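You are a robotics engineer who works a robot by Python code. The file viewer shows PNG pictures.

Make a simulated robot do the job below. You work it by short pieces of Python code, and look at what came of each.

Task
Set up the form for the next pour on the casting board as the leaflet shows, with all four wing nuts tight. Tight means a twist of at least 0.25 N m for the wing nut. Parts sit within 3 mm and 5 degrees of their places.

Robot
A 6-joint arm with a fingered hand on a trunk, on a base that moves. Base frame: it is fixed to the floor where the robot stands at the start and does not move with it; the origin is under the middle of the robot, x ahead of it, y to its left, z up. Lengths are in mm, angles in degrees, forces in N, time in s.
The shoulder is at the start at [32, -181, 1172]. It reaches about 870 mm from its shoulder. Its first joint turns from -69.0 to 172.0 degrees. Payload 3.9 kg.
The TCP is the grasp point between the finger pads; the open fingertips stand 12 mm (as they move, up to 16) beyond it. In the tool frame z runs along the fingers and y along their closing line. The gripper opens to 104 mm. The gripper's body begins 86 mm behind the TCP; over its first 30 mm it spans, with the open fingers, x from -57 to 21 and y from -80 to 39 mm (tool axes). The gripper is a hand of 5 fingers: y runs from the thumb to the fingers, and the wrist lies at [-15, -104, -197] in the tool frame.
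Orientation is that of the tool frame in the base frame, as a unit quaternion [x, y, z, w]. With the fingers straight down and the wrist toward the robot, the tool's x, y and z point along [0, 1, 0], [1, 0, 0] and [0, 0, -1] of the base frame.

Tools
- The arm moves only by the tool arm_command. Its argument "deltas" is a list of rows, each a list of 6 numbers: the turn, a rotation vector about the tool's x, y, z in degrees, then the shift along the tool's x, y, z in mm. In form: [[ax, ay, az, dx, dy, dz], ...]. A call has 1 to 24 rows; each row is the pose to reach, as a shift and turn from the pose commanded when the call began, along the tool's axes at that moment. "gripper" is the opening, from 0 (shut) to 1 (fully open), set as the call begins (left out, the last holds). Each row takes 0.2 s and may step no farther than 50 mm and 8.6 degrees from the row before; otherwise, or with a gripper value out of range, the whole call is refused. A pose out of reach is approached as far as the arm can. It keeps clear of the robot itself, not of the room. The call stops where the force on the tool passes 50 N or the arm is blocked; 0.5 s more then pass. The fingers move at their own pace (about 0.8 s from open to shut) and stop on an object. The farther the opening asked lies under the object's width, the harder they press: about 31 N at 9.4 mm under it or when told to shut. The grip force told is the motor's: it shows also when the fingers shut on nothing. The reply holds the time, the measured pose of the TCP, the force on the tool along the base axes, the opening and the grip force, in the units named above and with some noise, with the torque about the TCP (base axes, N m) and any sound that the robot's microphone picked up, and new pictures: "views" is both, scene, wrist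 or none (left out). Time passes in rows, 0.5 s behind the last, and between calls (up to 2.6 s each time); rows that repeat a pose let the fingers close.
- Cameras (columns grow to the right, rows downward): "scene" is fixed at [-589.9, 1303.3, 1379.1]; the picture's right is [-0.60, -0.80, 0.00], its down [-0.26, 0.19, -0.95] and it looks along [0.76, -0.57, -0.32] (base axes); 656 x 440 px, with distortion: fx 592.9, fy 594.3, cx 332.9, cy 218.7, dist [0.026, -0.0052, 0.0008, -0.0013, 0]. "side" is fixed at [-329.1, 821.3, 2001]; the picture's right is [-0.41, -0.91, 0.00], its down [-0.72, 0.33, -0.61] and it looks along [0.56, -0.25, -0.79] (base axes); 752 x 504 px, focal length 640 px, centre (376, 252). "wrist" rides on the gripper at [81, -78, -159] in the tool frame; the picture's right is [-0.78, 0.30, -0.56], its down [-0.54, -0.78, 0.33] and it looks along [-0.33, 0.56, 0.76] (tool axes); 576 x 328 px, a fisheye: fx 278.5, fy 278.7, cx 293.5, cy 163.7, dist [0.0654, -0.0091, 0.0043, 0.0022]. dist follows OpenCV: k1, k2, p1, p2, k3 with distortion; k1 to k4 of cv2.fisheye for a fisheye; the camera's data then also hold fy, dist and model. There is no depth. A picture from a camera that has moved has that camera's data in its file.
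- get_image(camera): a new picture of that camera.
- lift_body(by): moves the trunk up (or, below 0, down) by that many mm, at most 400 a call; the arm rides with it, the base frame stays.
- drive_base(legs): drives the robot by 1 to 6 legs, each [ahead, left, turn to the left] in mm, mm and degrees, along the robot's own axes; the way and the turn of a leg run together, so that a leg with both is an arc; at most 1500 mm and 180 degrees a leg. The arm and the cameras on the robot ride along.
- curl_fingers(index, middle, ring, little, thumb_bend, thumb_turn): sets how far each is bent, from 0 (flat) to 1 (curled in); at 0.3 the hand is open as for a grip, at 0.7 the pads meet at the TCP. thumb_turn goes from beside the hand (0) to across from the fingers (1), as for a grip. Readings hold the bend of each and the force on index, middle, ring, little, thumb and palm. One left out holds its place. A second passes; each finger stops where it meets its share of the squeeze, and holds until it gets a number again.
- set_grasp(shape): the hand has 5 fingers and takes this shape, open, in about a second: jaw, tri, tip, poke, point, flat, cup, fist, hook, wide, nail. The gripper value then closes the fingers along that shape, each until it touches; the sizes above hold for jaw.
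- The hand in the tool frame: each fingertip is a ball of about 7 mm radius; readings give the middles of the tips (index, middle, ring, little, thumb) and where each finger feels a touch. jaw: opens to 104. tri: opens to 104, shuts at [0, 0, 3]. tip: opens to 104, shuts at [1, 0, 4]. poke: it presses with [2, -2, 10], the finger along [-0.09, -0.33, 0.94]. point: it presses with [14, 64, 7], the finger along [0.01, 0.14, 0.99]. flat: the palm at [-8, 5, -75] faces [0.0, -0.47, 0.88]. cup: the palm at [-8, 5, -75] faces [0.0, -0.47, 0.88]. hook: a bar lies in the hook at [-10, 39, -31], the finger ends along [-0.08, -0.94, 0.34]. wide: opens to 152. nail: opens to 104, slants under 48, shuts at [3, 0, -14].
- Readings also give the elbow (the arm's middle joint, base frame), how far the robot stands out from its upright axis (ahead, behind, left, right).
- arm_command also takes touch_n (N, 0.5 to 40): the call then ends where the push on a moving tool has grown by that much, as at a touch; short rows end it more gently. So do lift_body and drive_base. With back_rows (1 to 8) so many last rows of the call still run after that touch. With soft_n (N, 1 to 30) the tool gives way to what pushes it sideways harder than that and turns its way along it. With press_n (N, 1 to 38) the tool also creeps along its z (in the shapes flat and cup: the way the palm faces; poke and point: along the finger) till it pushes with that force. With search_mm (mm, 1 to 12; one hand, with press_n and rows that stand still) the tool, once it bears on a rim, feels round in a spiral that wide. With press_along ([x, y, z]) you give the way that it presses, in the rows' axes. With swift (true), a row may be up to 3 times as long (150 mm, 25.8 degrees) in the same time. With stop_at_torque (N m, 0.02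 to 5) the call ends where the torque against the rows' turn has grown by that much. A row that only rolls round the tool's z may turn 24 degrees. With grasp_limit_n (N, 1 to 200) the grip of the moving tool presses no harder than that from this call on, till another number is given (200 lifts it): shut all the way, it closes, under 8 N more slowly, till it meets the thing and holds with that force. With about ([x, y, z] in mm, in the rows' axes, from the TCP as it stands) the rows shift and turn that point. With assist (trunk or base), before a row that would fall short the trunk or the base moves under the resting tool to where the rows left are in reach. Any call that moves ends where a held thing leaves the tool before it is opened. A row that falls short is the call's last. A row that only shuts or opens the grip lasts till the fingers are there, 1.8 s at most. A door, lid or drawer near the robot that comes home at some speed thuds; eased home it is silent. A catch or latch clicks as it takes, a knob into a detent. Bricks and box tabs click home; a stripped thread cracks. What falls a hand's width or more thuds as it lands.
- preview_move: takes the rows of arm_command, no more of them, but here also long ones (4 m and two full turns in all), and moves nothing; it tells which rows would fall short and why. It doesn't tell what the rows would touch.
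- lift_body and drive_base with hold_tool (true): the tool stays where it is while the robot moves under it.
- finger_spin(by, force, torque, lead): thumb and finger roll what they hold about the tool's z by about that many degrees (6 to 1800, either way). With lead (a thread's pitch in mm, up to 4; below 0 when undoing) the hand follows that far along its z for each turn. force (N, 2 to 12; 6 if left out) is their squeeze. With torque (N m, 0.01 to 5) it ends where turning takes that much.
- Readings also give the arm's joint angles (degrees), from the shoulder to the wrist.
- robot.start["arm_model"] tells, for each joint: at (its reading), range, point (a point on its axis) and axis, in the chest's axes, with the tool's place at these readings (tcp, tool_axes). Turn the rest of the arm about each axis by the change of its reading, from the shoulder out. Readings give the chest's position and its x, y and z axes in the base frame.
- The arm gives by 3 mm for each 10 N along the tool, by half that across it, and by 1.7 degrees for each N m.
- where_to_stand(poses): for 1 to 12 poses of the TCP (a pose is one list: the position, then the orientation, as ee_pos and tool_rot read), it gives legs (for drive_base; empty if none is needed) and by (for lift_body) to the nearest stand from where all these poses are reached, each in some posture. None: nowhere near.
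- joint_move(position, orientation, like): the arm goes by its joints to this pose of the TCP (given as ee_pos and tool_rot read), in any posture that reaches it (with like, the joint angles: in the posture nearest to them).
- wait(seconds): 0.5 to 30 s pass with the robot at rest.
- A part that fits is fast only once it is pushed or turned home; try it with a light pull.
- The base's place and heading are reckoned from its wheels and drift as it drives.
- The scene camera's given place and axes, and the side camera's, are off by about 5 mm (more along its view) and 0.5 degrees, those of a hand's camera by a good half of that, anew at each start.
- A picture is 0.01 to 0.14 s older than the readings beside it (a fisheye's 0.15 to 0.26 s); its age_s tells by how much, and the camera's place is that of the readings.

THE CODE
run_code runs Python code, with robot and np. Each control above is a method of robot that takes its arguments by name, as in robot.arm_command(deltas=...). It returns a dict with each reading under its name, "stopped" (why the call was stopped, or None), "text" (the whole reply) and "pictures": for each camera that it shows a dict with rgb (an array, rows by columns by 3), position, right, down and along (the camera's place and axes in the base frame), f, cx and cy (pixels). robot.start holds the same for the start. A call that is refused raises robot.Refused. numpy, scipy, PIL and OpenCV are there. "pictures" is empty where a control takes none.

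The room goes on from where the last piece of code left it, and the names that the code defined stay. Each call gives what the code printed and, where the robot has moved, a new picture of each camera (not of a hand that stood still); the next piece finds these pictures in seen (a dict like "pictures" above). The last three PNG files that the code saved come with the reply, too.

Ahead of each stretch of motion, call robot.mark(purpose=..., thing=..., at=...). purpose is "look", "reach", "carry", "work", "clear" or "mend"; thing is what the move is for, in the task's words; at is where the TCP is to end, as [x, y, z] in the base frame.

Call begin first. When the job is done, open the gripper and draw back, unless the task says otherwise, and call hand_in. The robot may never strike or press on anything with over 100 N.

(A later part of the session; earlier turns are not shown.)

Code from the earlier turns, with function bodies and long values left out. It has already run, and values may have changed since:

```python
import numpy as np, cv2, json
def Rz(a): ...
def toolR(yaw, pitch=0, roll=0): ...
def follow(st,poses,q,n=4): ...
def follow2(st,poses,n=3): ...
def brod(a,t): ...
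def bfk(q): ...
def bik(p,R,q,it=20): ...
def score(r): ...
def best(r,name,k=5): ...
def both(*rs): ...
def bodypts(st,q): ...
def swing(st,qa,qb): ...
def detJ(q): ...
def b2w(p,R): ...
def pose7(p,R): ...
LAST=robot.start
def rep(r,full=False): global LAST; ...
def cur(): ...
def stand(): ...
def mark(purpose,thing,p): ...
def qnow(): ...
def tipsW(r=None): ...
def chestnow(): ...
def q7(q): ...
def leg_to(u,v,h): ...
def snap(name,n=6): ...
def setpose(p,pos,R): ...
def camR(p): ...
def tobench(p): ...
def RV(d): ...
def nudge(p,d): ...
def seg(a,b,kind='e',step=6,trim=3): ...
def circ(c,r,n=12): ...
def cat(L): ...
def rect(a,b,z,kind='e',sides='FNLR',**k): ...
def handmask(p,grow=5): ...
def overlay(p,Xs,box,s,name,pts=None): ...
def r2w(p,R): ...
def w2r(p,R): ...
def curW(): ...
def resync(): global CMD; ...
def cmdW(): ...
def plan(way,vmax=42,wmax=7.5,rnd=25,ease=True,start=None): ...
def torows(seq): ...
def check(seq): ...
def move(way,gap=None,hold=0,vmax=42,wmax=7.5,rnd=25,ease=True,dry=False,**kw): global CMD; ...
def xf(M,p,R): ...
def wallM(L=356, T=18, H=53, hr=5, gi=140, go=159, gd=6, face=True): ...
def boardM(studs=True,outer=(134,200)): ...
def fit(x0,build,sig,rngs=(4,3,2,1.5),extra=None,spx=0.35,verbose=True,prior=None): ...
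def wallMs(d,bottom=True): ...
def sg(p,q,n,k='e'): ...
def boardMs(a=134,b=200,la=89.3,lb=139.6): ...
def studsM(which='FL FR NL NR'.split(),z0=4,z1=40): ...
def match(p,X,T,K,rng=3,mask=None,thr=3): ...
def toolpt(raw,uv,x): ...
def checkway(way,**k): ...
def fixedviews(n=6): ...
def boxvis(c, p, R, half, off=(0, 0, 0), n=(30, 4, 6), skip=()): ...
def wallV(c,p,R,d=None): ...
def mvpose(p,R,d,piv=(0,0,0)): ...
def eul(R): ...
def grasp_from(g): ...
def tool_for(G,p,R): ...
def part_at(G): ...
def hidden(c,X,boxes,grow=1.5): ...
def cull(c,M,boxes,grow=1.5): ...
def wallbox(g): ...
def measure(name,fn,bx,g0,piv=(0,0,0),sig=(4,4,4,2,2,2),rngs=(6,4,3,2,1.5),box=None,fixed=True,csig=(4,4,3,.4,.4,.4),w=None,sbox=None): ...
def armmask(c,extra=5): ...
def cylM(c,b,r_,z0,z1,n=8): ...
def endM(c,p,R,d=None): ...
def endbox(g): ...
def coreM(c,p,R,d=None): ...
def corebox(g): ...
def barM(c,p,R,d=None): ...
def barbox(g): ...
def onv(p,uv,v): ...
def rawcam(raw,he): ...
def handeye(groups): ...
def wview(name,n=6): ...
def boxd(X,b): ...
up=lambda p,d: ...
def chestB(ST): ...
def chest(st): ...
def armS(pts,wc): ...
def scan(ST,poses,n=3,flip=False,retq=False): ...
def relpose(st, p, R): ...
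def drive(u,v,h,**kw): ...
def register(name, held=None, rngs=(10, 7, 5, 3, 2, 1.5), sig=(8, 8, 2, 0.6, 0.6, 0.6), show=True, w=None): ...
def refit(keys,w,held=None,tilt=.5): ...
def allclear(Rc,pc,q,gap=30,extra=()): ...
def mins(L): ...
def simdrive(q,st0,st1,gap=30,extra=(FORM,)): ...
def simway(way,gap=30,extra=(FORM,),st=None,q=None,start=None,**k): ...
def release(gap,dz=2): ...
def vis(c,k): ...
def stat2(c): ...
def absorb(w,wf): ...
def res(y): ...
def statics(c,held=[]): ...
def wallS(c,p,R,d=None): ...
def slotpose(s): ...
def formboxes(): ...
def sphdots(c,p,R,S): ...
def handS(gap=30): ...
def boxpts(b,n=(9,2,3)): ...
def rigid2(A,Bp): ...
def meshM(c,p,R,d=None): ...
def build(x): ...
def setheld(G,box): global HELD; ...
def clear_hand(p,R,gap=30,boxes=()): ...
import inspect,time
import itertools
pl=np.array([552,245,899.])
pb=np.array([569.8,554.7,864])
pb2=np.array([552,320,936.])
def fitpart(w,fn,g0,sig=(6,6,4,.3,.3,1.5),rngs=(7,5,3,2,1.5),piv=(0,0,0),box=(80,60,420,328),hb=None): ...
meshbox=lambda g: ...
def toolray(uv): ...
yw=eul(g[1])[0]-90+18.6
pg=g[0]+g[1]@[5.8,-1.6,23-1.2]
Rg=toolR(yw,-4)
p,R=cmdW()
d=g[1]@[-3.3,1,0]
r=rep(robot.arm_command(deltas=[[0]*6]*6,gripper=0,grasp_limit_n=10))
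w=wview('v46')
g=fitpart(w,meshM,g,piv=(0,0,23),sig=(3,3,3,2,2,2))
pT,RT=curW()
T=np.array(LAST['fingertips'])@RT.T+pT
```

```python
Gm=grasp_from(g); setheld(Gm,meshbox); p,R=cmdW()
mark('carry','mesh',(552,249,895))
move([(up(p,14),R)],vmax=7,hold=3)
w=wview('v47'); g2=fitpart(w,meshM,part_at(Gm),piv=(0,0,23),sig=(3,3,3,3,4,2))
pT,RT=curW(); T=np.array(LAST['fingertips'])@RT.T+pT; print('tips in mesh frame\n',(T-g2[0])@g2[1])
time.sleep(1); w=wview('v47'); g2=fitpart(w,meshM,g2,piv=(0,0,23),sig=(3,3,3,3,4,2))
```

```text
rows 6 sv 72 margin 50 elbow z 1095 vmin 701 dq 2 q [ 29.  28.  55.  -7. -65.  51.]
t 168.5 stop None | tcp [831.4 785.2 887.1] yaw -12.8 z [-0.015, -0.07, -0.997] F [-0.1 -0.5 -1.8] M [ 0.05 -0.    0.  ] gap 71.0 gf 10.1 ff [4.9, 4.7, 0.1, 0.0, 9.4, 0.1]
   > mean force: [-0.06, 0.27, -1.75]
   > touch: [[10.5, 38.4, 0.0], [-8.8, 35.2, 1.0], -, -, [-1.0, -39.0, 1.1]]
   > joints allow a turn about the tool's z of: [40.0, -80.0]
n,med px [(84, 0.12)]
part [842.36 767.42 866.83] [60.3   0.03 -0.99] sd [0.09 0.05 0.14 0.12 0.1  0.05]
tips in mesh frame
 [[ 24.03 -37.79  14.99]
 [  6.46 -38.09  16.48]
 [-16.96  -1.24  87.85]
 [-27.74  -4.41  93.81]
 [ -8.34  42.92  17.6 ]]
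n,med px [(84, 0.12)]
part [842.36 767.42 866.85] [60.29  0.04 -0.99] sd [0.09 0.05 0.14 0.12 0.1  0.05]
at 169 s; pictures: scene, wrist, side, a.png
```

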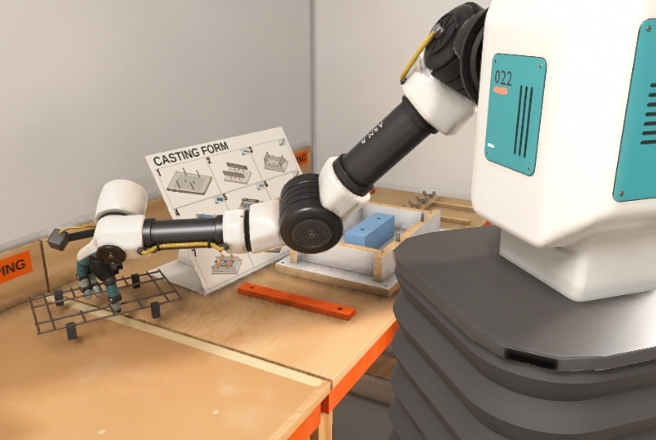

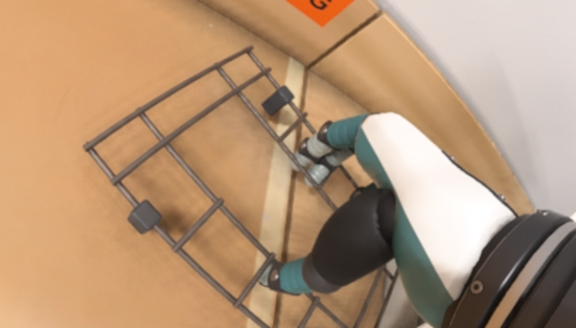

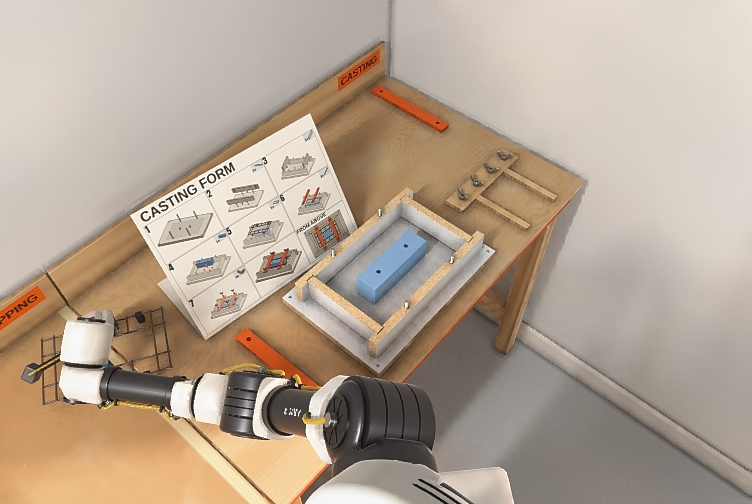

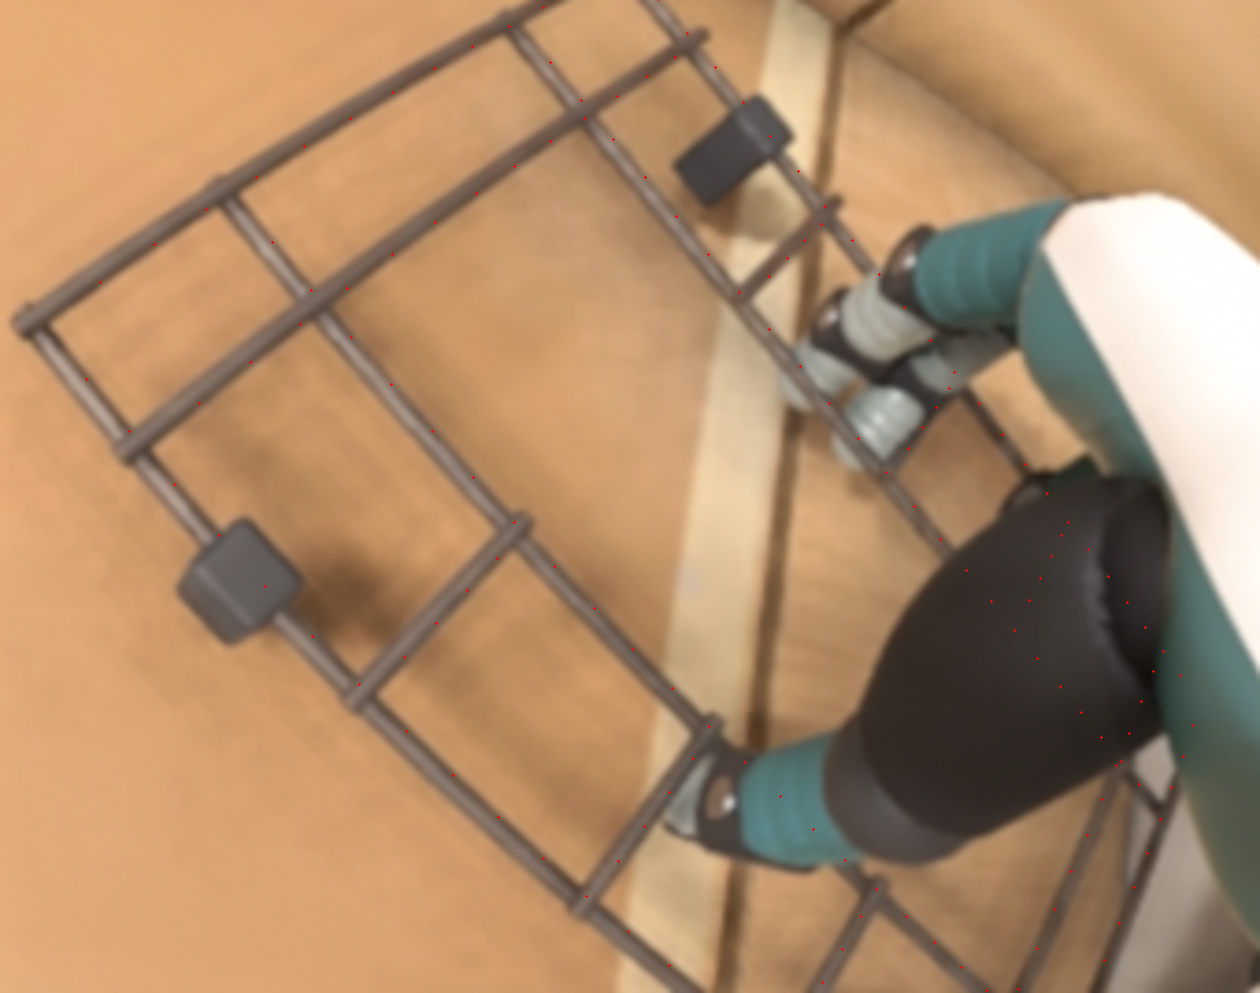

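```python
Gm=grasp_from(g2); setheld(Gm,meshbox); p,R=cmdW(); stB=(0,750,5,0)
pc_,Rc_=relpose(stB,np.array([455,435,1005.]),toolR(2,-4)); print(pc_)
way=[(p+[-25,10,35],R),(pc_,Rc_)]
o,q=simway(way,72,rnd=20); print(o,q)
o2=simdrive(q,tuple(stand())+(0,),stB,72); print(o2)
assert o['H:leaf']>20 and o2[0]['H:leaf']>45 and o2[0]['H:form']>25 and o['sv']>35
move(way,rnd=20,vmax=32,wmax=6)
```

```text
[ 619.39  862.75 1004.86]
{'leaf': 119, 'room': 1047, 'table': 27, 'form': 338, 'H:leaf': 44, 'H:room': 961, 'H:form': 264, 'armroom': 835, 'arm': 120, 'sv': 50, 'mg': 18, 'err': 0} [  0.16  33.59 125.59  21.94 -85.82  18.7 ]
({'leaf': 155, 'room': 718, 'table': 143, 'form': 48, 'H:leaf': 88, 'H:room': 631, 'H:form': 38, 'armroom': 649, 'arm': 109}, 'umax 72 vmin 750')
rows 12 sv 50 margin 18 elbow z 1060 vmin 578 dq 11 q [  0.  34. 126.  22. -86.  19.]
t 172.1 stop None | tcp [ 605.2  873.7 1006.7] yaw 45.0 z [0.047, -0.052, -0.998] F [ 0.1 -0.2 -1.2] M [0.02 0.   0.04] gap 69.8 gf 9.8 ff [5.7, 4.7, 0.1, 0.0, 10.0, 0.0]
   > touch: [[10.3, 38.8, -2.6], [-10.2, 37.7, -1.3], -, -, [-1.4, -39.1, -0.2]]
   > joints allow a turn about the tool's z of: [90.0, -90.0]
at 172 s; pictures: scene, wrist, side
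```

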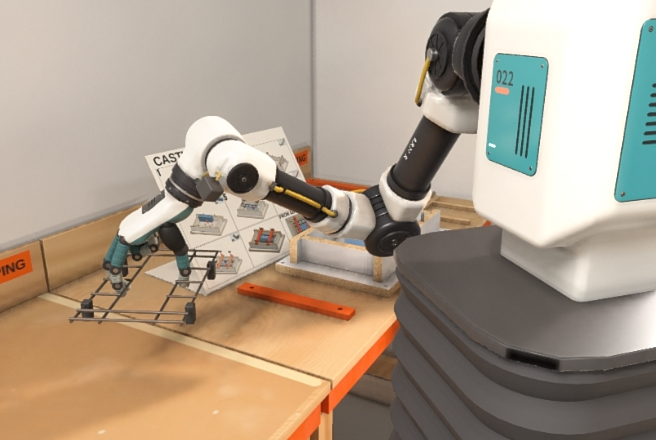

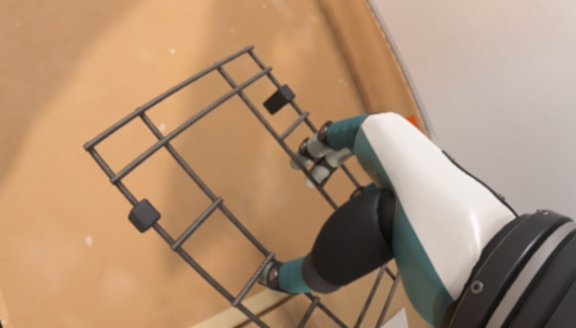

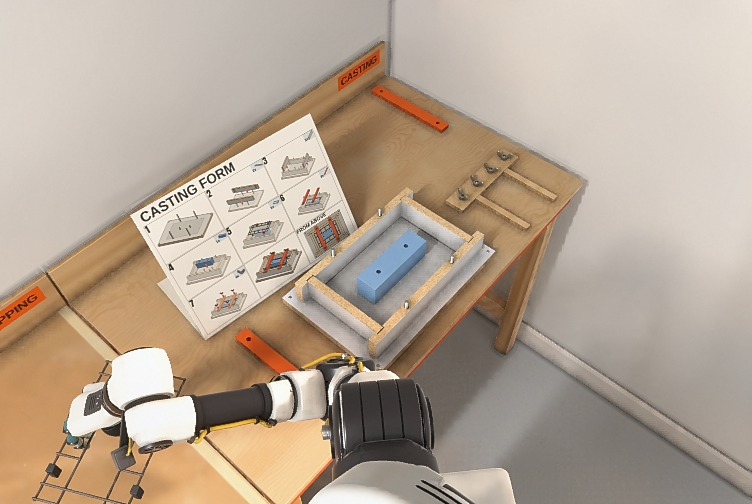

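```python
drive(*stB[:3])
RM=Rz(90); 
pt,Rt=tool_for(Gm,(552,245,966),RM); print(pt,eul(Rt))
o,q=simway([(pt,Rt)],72); print(o)
assert o['H:leaf']>45 and o['sv']>35
move([(pt,Rt)],vmax=32,hold=3)
w=wview('v48'); g=fitpart(w,meshM,part_at(Gm),piv=(0,0,23),sig=(3,3,3,3,4,2),box=(0,0,576,328))
pT,RT=curW(); Gv=(RT.T@(g[0]-pT),RT.T@g[1]); print(Gv[0],Gm[0])
wf=register('v48',w=w,rngs=(14,10,7,5,3,2,1.5),sig=(12,12,3,.6,.6,1))
```

```text
t 174.8 stop None | tcp [ 444.2  442.2 1007.1] yaw 2.5 z [-0.001, -0.07, -0.998] F [ 0.1 -0.3 -1.1] M [ 0.    0.01 -0.01] gap 69.4 gf 10.2 ff [5.4, 4.5, 0.1, 0.0, 9.5, 0.0]
   > touch: [[10.0, 38.8, -1.4], [-9.3, 37.8, -2.1], -, -, [-1.0, -39.0, 0.4]]
stand [ -4.55 749.04   5.2 ]
[551.96 248.44 985.97] [ 106.48    3.68 -179.06]
{'leaf': 135, 'room': 501, 'table': 119, 'form': 24, 'H:leaf': 104, 'H:room': 458, 'H:form': 16, 'armroom': 566, 'arm': 178, 'sv': 50, 'mg': 20, 'err': 0}
rows 11 sv 50 margin 21 elbow z 1075 vmin 289 dq 10 q [ 23.  48.  78.  55. -69. -23.]
t 177.9 stop None | tcp [545.  258.5 987.6] yaw 17.1 z [0.005, -0.07, -0.998] F [ 0.8 -0.4 -2.1] M [-0.01  0.   -0.01] gap 68.9 gf 9.7 ff [5.2, 3.9, 0.1, 0.0, 9.5, 0.1]
   > mean force: [-0.14, 0.07, -1.82]
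   > touch: [[9.8, 39.3, -1.7], [-10.0, 36.0, -1.9], -, -, [-0.3, -38.6, 0.3]]
   > joints allow a turn about the tool's z of: [150.0, -40.0]
n,med px [(82, 0.12)]
part [552.45 243.03 966.02] [91.09  0.61 -0.67] sd [0.08 0.05 0.13 0.08 0.13 0.05]
[-2.55 -0.75 21.61] [-2.02 -0.61 20.16]
n,med px [(260, 0.22)]
reg: tcp shift [-8.2 -3.5  1.6] rot [ 0.19  0.23 -0.96] OFF [ -1.15 -15.04   1.4 ] [-0.04 -0.04 -1.45]
at 178 s; pictures: scene, wrist, side, a.png
```

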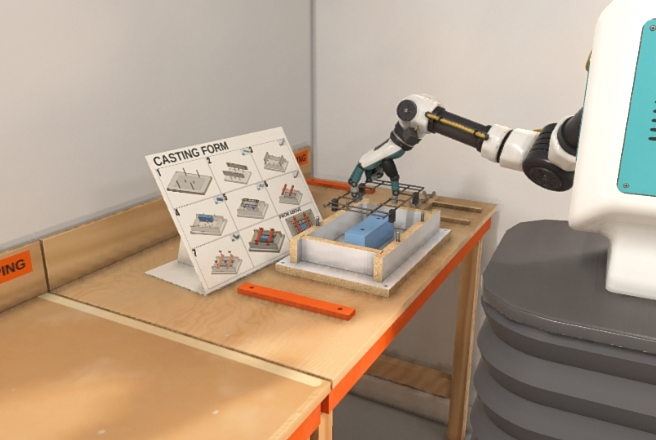

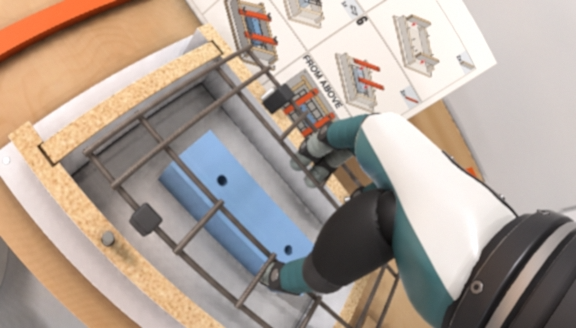

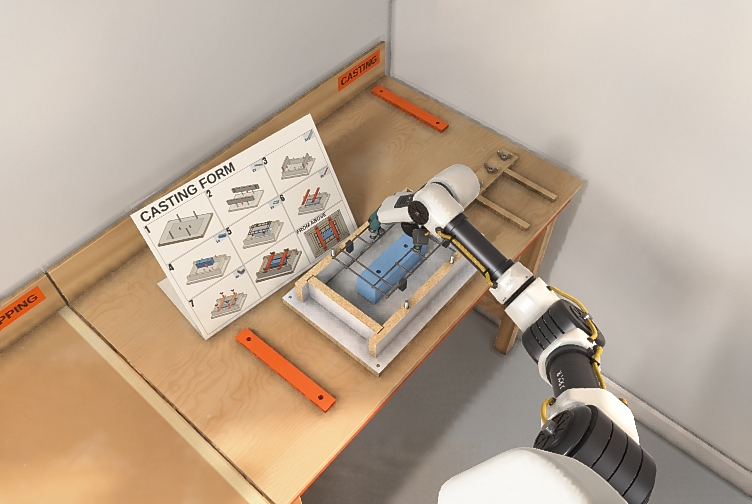

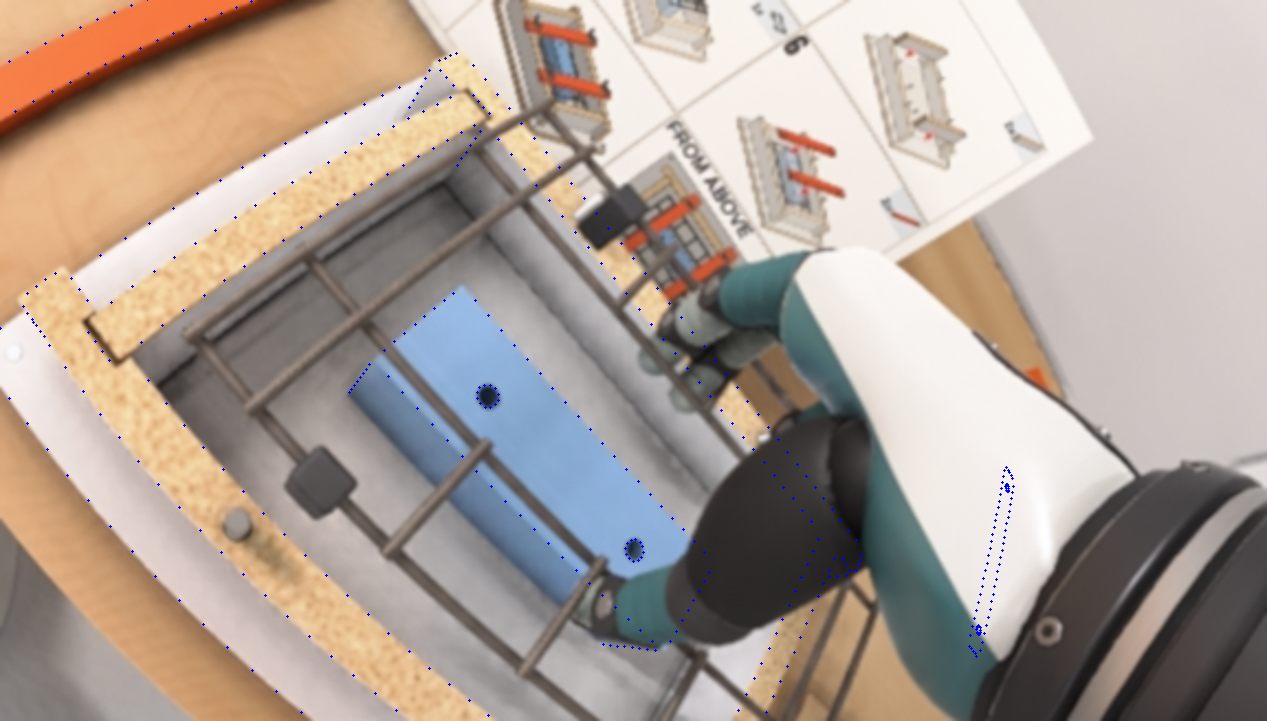

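```python
pT,RT=curW(); g=(pT+RT@Gv[0],RT@Gv[1]); Gm=grasp_from(g); print(g[0],eul(g[1]))
move([tool_for(Gm,(552,245,945),RM),tool_for(Gm,(552,245,911),RM)],vmax=18,rnd=8,hold=3)
wf,g=measure('v49',meshM,None,part_at(Gm),piv=(0,0,23),sig=(3,3,3,1.5,1.5,1.5),box=(0,0,460,328))
```

```text
[544.14 239.5  967.62] [90.12  0.61 -0.67]
rows 8 sv 65 margin 46 elbow z 1124 vmin 290 dq 3 q [ 25.  42.  68.  51. -65. -29.]
t 179.6 stop None | tcp [553.4 264.6 929.8] yaw 16.9 z [-0.008, -0.055, -0.998] F [-0.3 -0.5 -2.6] M [-0.   -0.01  0.  ] gap 68.8 gf 9.3 ff [5.2, 3.9, 0.0, 0.0, 9.4, 0.0]
   > mean force: [0.28, -0.13, -1.95]
   > touch: [[10.0, 39.6, -2.3], [-10.4, 36.6, -1.7], -, -, [0.4, -38.1, 0.1]]
   > joints allow a turn about the tool's z of: [130.0, -30.0]
n,med px [(199, 0.25), (64, 0.22), (74, 0.5), (95, 0.38)]
cam [-0.12 -1.08  0.79 -0.01 -0.25 -0.04] part [551.58 244.67 910.68] ypr [89.76  0.05 -0.1 ] sd [0.1  0.07 0.13 0.07 0.13 0.06]
at 180 s; pictures: scene, wrist, side, a.png, b.png
```

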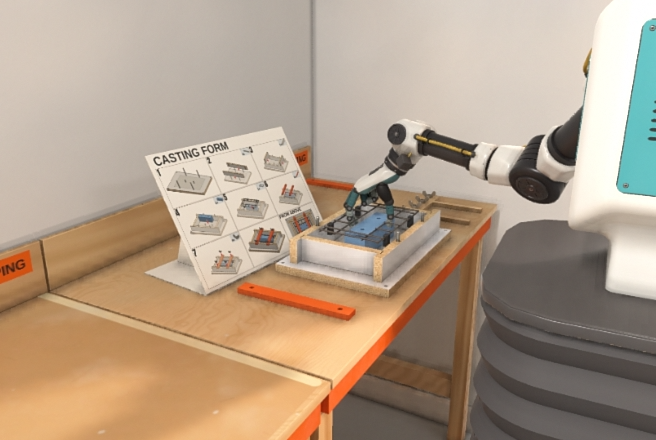

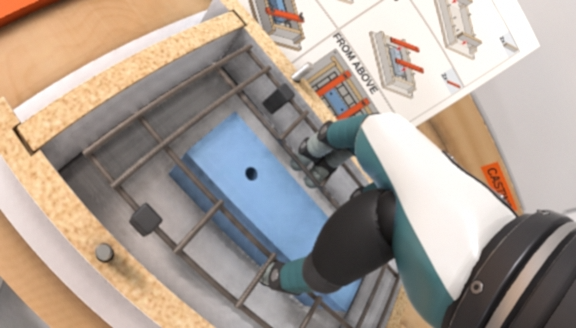

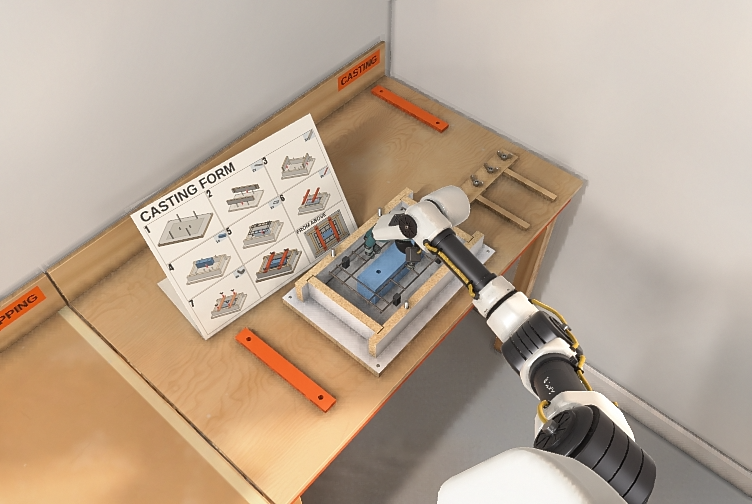

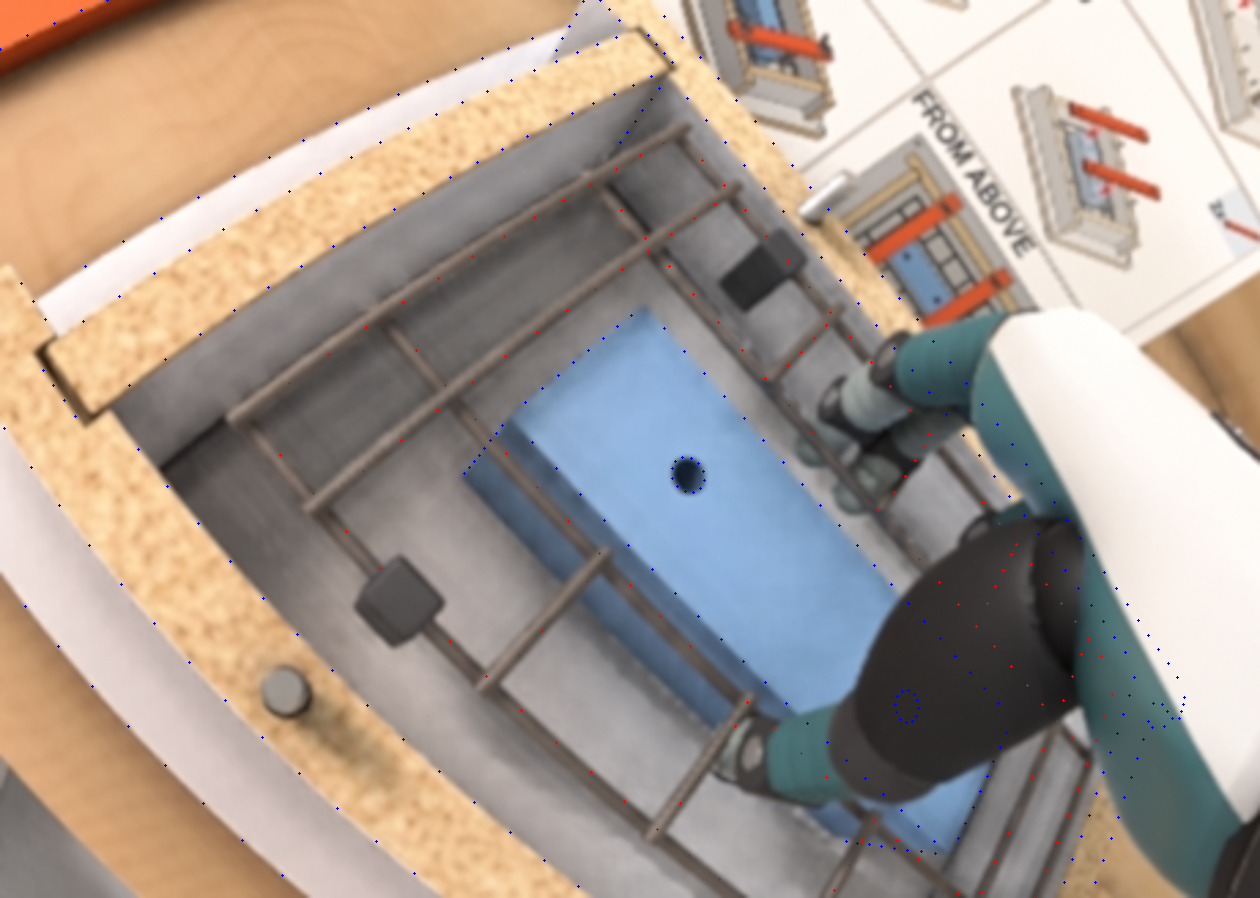

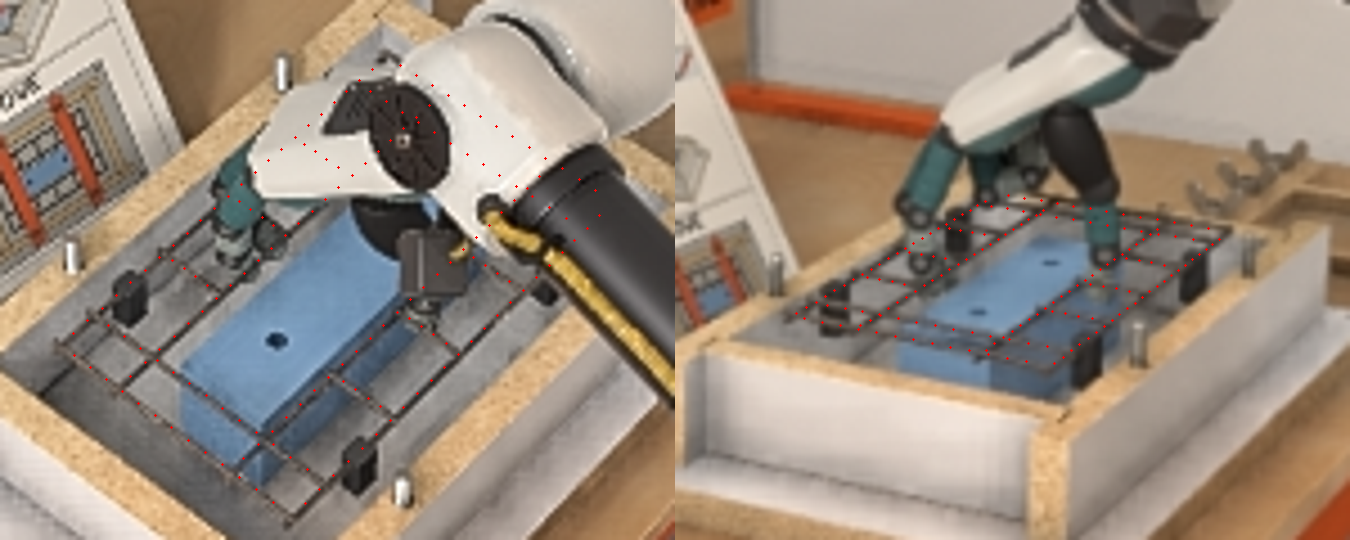

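```python
Gm=grasp_from(g)
move([tool_for(Gm,(552,244.8,880),RM)],vmax=5,hold=3,touch_n=3)
wf,g=measure('v50',meshM,None,part_at(Gm),piv=(0,0,23),sig=(3,3,3,1.5,1.5,1.5),box=(0,0,460,328))
```

```text
rows 11 sv 61 margin 50 elbow z 1119 vmin 290 dq 2 q [ 26.  39.  63.  51. -62. -33.]
t 182.0 stop None | tcp [554.  264.2 899. ] yaw 16.8 z [-0.005, -0.055, -0.998] F [ 0.1  0.  -1.4] M [0.   0.01 0.  ] gap 68.4 gf 9.9 ff [5.1, 4.1, 0.1, 0.0, 9.7, 0.0]
   > mean force: [-0.25, 0.13, -1.88]
   > touch: [[9.9, 38.6, -2.2], [-9.7, 36.9, -2.5], -, -, [-1.2, -38.0, 0.0]]
   > joints allow a turn about the tool's z of: [120.0, -20.0]
n,med px [(137, 0.14), (27, 0.16), (54, 0.16), (22, 0.16)]
cam [-1.87 -0.41  0.43 -0.27 -0.18  0.02] part [551.53 244.74 881.58] ypr [90.02  0.35 -0.37] sd [0.21 0.08 0.18 0.11 0.19 0.09]
at 182 s; pictures: scene, wrist, side, a.png, b.png
```

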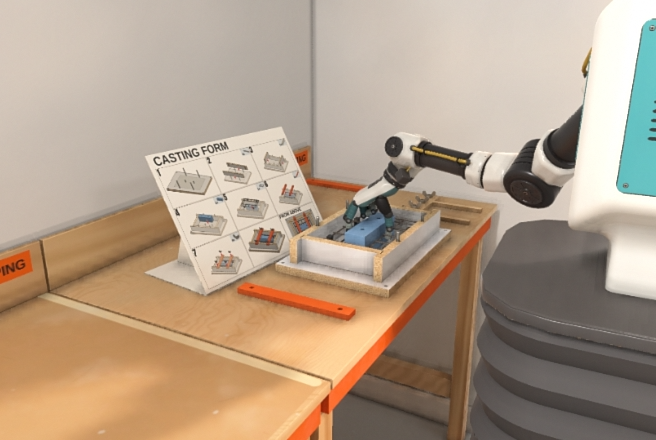

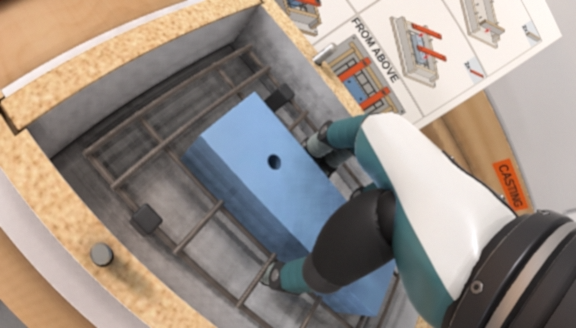

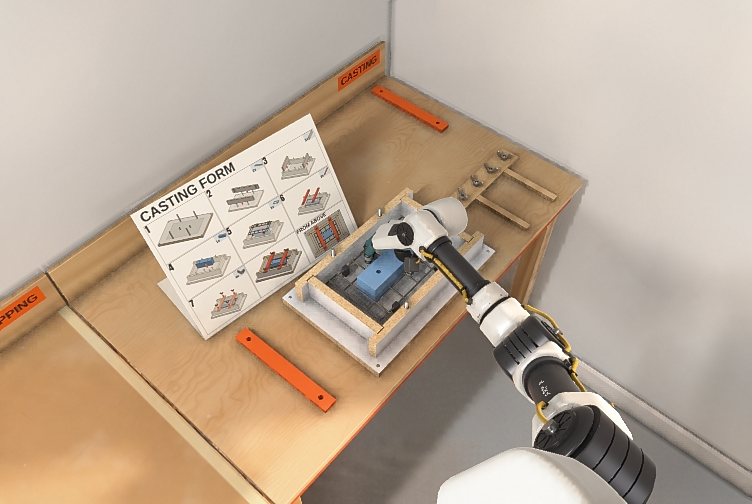

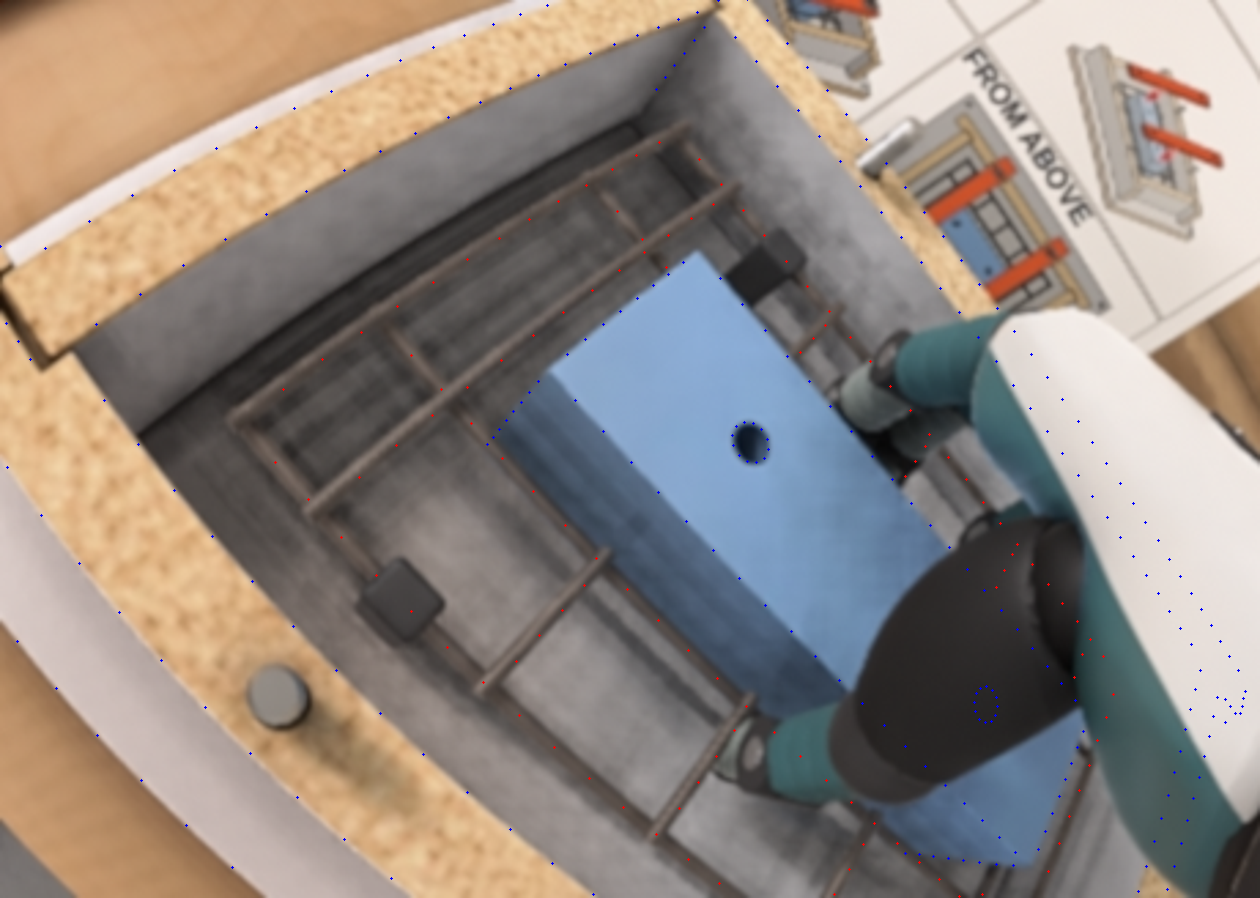

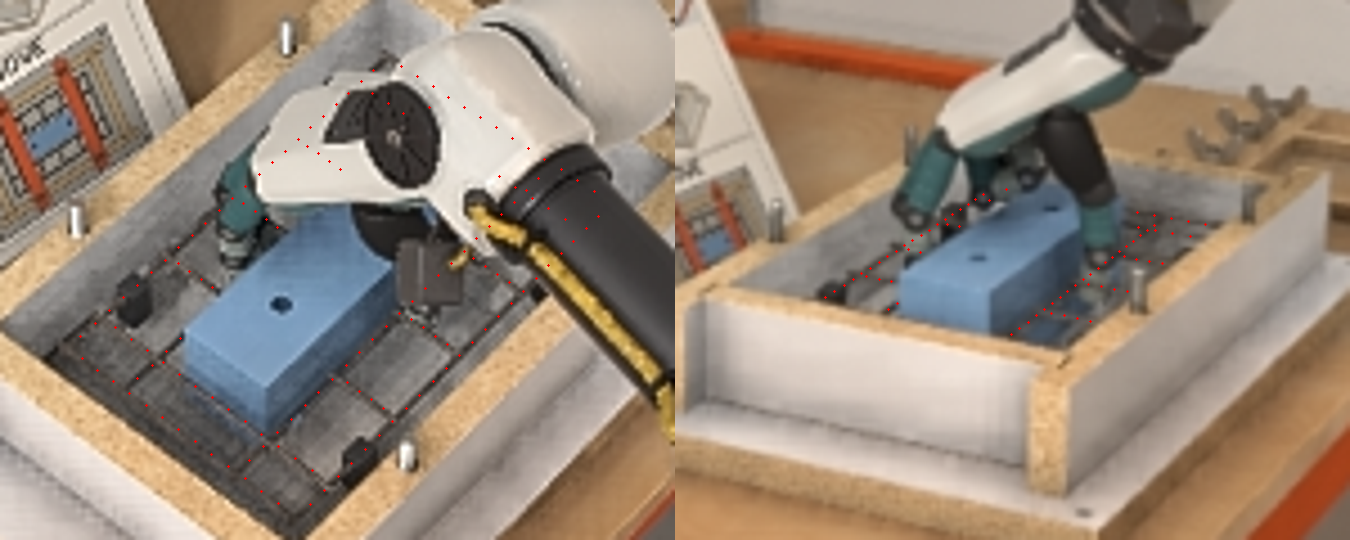

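```python
Gm=grasp_from(g); p,R=cmdW()
move([(p+[.4,0,-8.6],R)],vmax=1.8,ease=False,hold=3,touch_n=3)
wf,g=measure('v51',meshM,None,(np.array([551.8,244.8,874]),RM),piv=(0,0,23),sig=(3,3,3,1.5,1.5,1.5),box=(0,0,460,328))
```

```text
rows 8 sv 59 margin 53 elbow z 1118 vmin 289 dq 2 q [ 27.  39.  61.  51. -61. -35.]
t 183.8 stop stopped in row 6: the force on the tool changed by as much as was asked; the commanded pose now lies on the row's line, as far along as the tool got | tcp [552.4 264.4 893.8] yaw 16.9 z [-0.007, -0.056, -0.998] F [-0.   0.1 -0.8] M [-0.04  0.02  0.  ] gap 68.4 gf 10.2 ff [5.2, 3.9, 0.3, 0.0, 9.7, 0.0]
   > touch: [[9.8, 38.2, -2.5], [-10.0, 37.1, -2.0], [-29.1, 17.3, -29.4], -, [-0.6, -39.1, -0.4]]
   > joints allow a turn about the tool's z of: [120.0, -20.0]
   > stopped in row 6: the force on the tool changed by as much as was asked; the commanded pose now lies on the row's line, as far along as the tool got
n,med px [(133, 0.2), (29, 0.15), (53, 0.58), (25, 0.17)]
cam [-1.49 -0.76  0.5  -0.3  -0.07 -0.14] part [551.59 245.12 876.03] ypr [89.69 -0.14  0.1 ] sd [0.11 0.08 0.19 0.16 0.17 0.08]
at 184 s; pictures: scene, wrist, side, a.png, b.png
```

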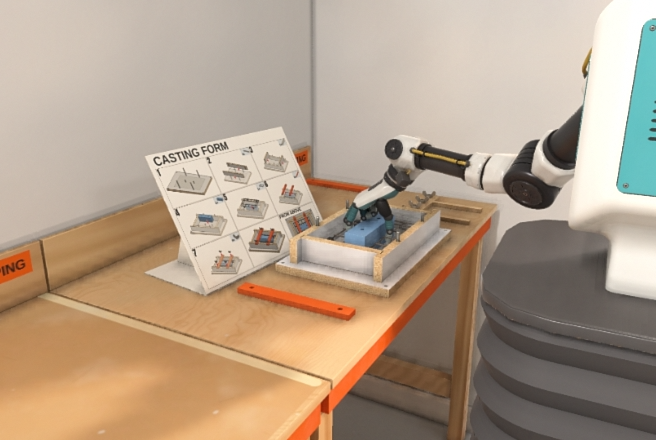

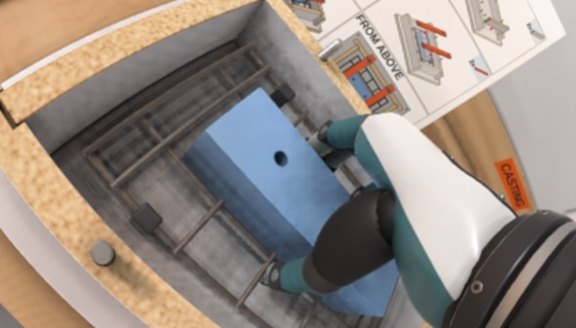

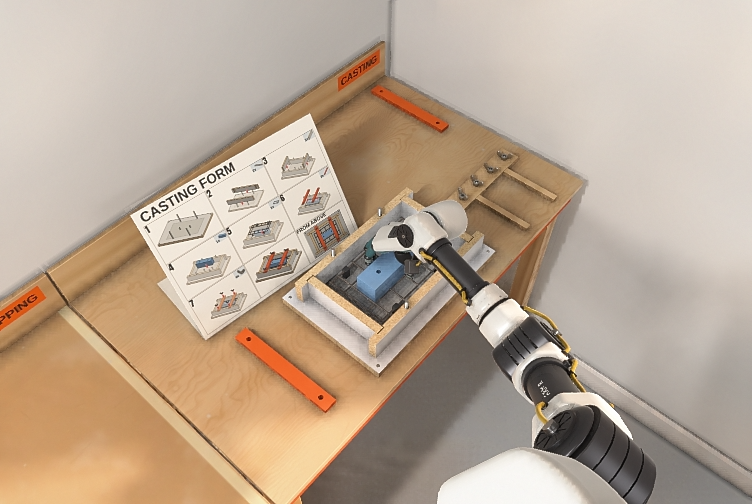

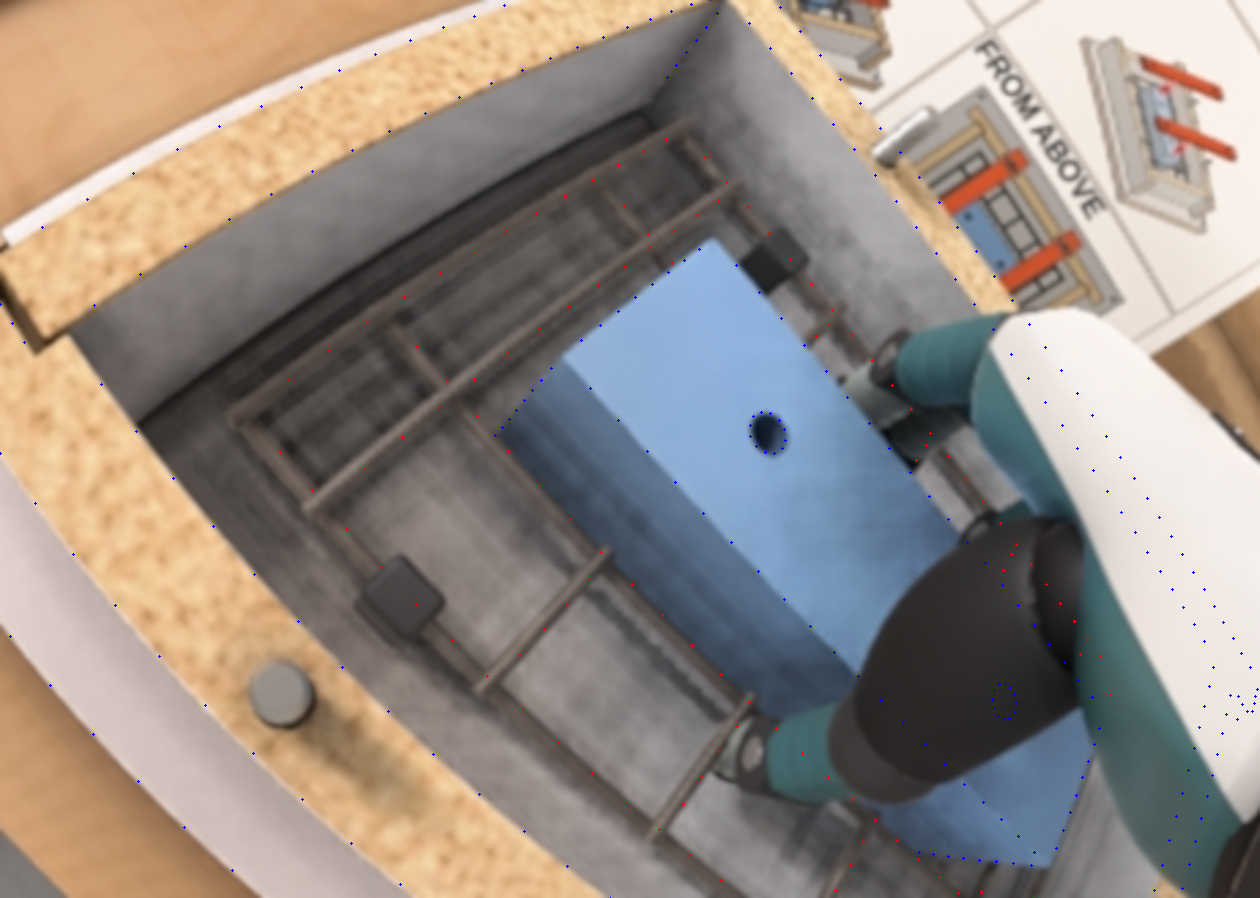

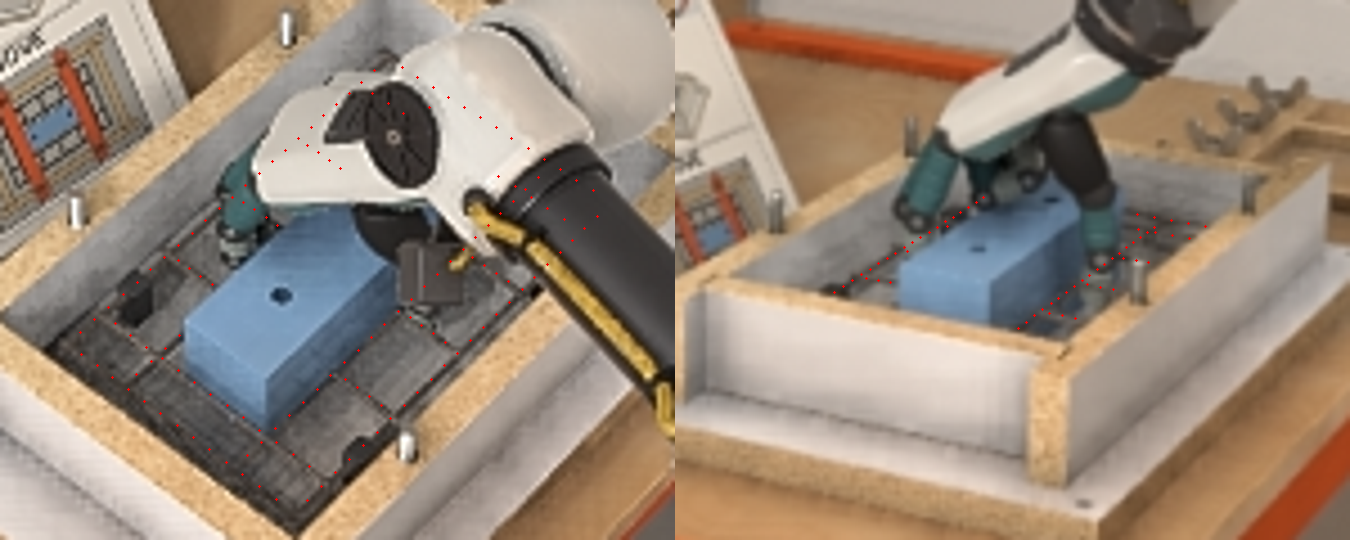

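```python
p,R=cmdW(); mark('clear','mesh',up(p,90))
release(88,1.0); setheld(None,None)
wf,g=measure('v52',meshM,None,(np.array([551.8,244.8,873]),RM),piv=(0,0,23),sig=(3,3,1,.5,.5,1.5),box=(0,0,460,328))
pT,RT=curW(); T=np.array(LAST['fingertips'])@RT.T+pT; print('tips in mesh frame\n',(T-g[0])@g[1])
```

```text
rows 1 sv 61 margin 54 elbow z 1118 vmin 289 dq 1 q [ 26.  39.  62.  51. -61. -34.]
t 184.4 stop None | tcp [554.  264.6 893.2] yaw 16.8 z [-0.007, -0.056, -0.998] F [ 0.2  0.2 -0.9] M [-0.01 -0.    0.01] gap 73.2 gf 0.0 ff [0.2, 1.0, 0.4, 0.0, 0.7, 0.1]
   > touch: [-, [-9.7, 37.0, -0.5], [-28.8, 17.2, -28.0], -, [0.7, -41.6, 0.6]]
   > joints allow a turn about the tool's z of: [120.0, -20.0]
n,med px [(133, 0.18), (25, 0.35), (51, 0.44), (22, 0.29)]
cam [-0.37 -1.09  0.19 -0.34 -0.04 -0.11] part [551.   245.67 874.08] ypr [89.72 -0.19  1.2 ] sd [0.17 0.09 0.24 0.15 0.21 0.11]
tips in mesh frame
 [[ 23.21 -43.55  16.25]
 [  6.61 -41.84  16.33]
 [-17.61  -3.55  87.69]
 [-28.38  -5.95  94.18]
 [ -8.98  43.81  17.69]]
at 185 s; pictures: scene, wrist, side, a.png, b.png
```

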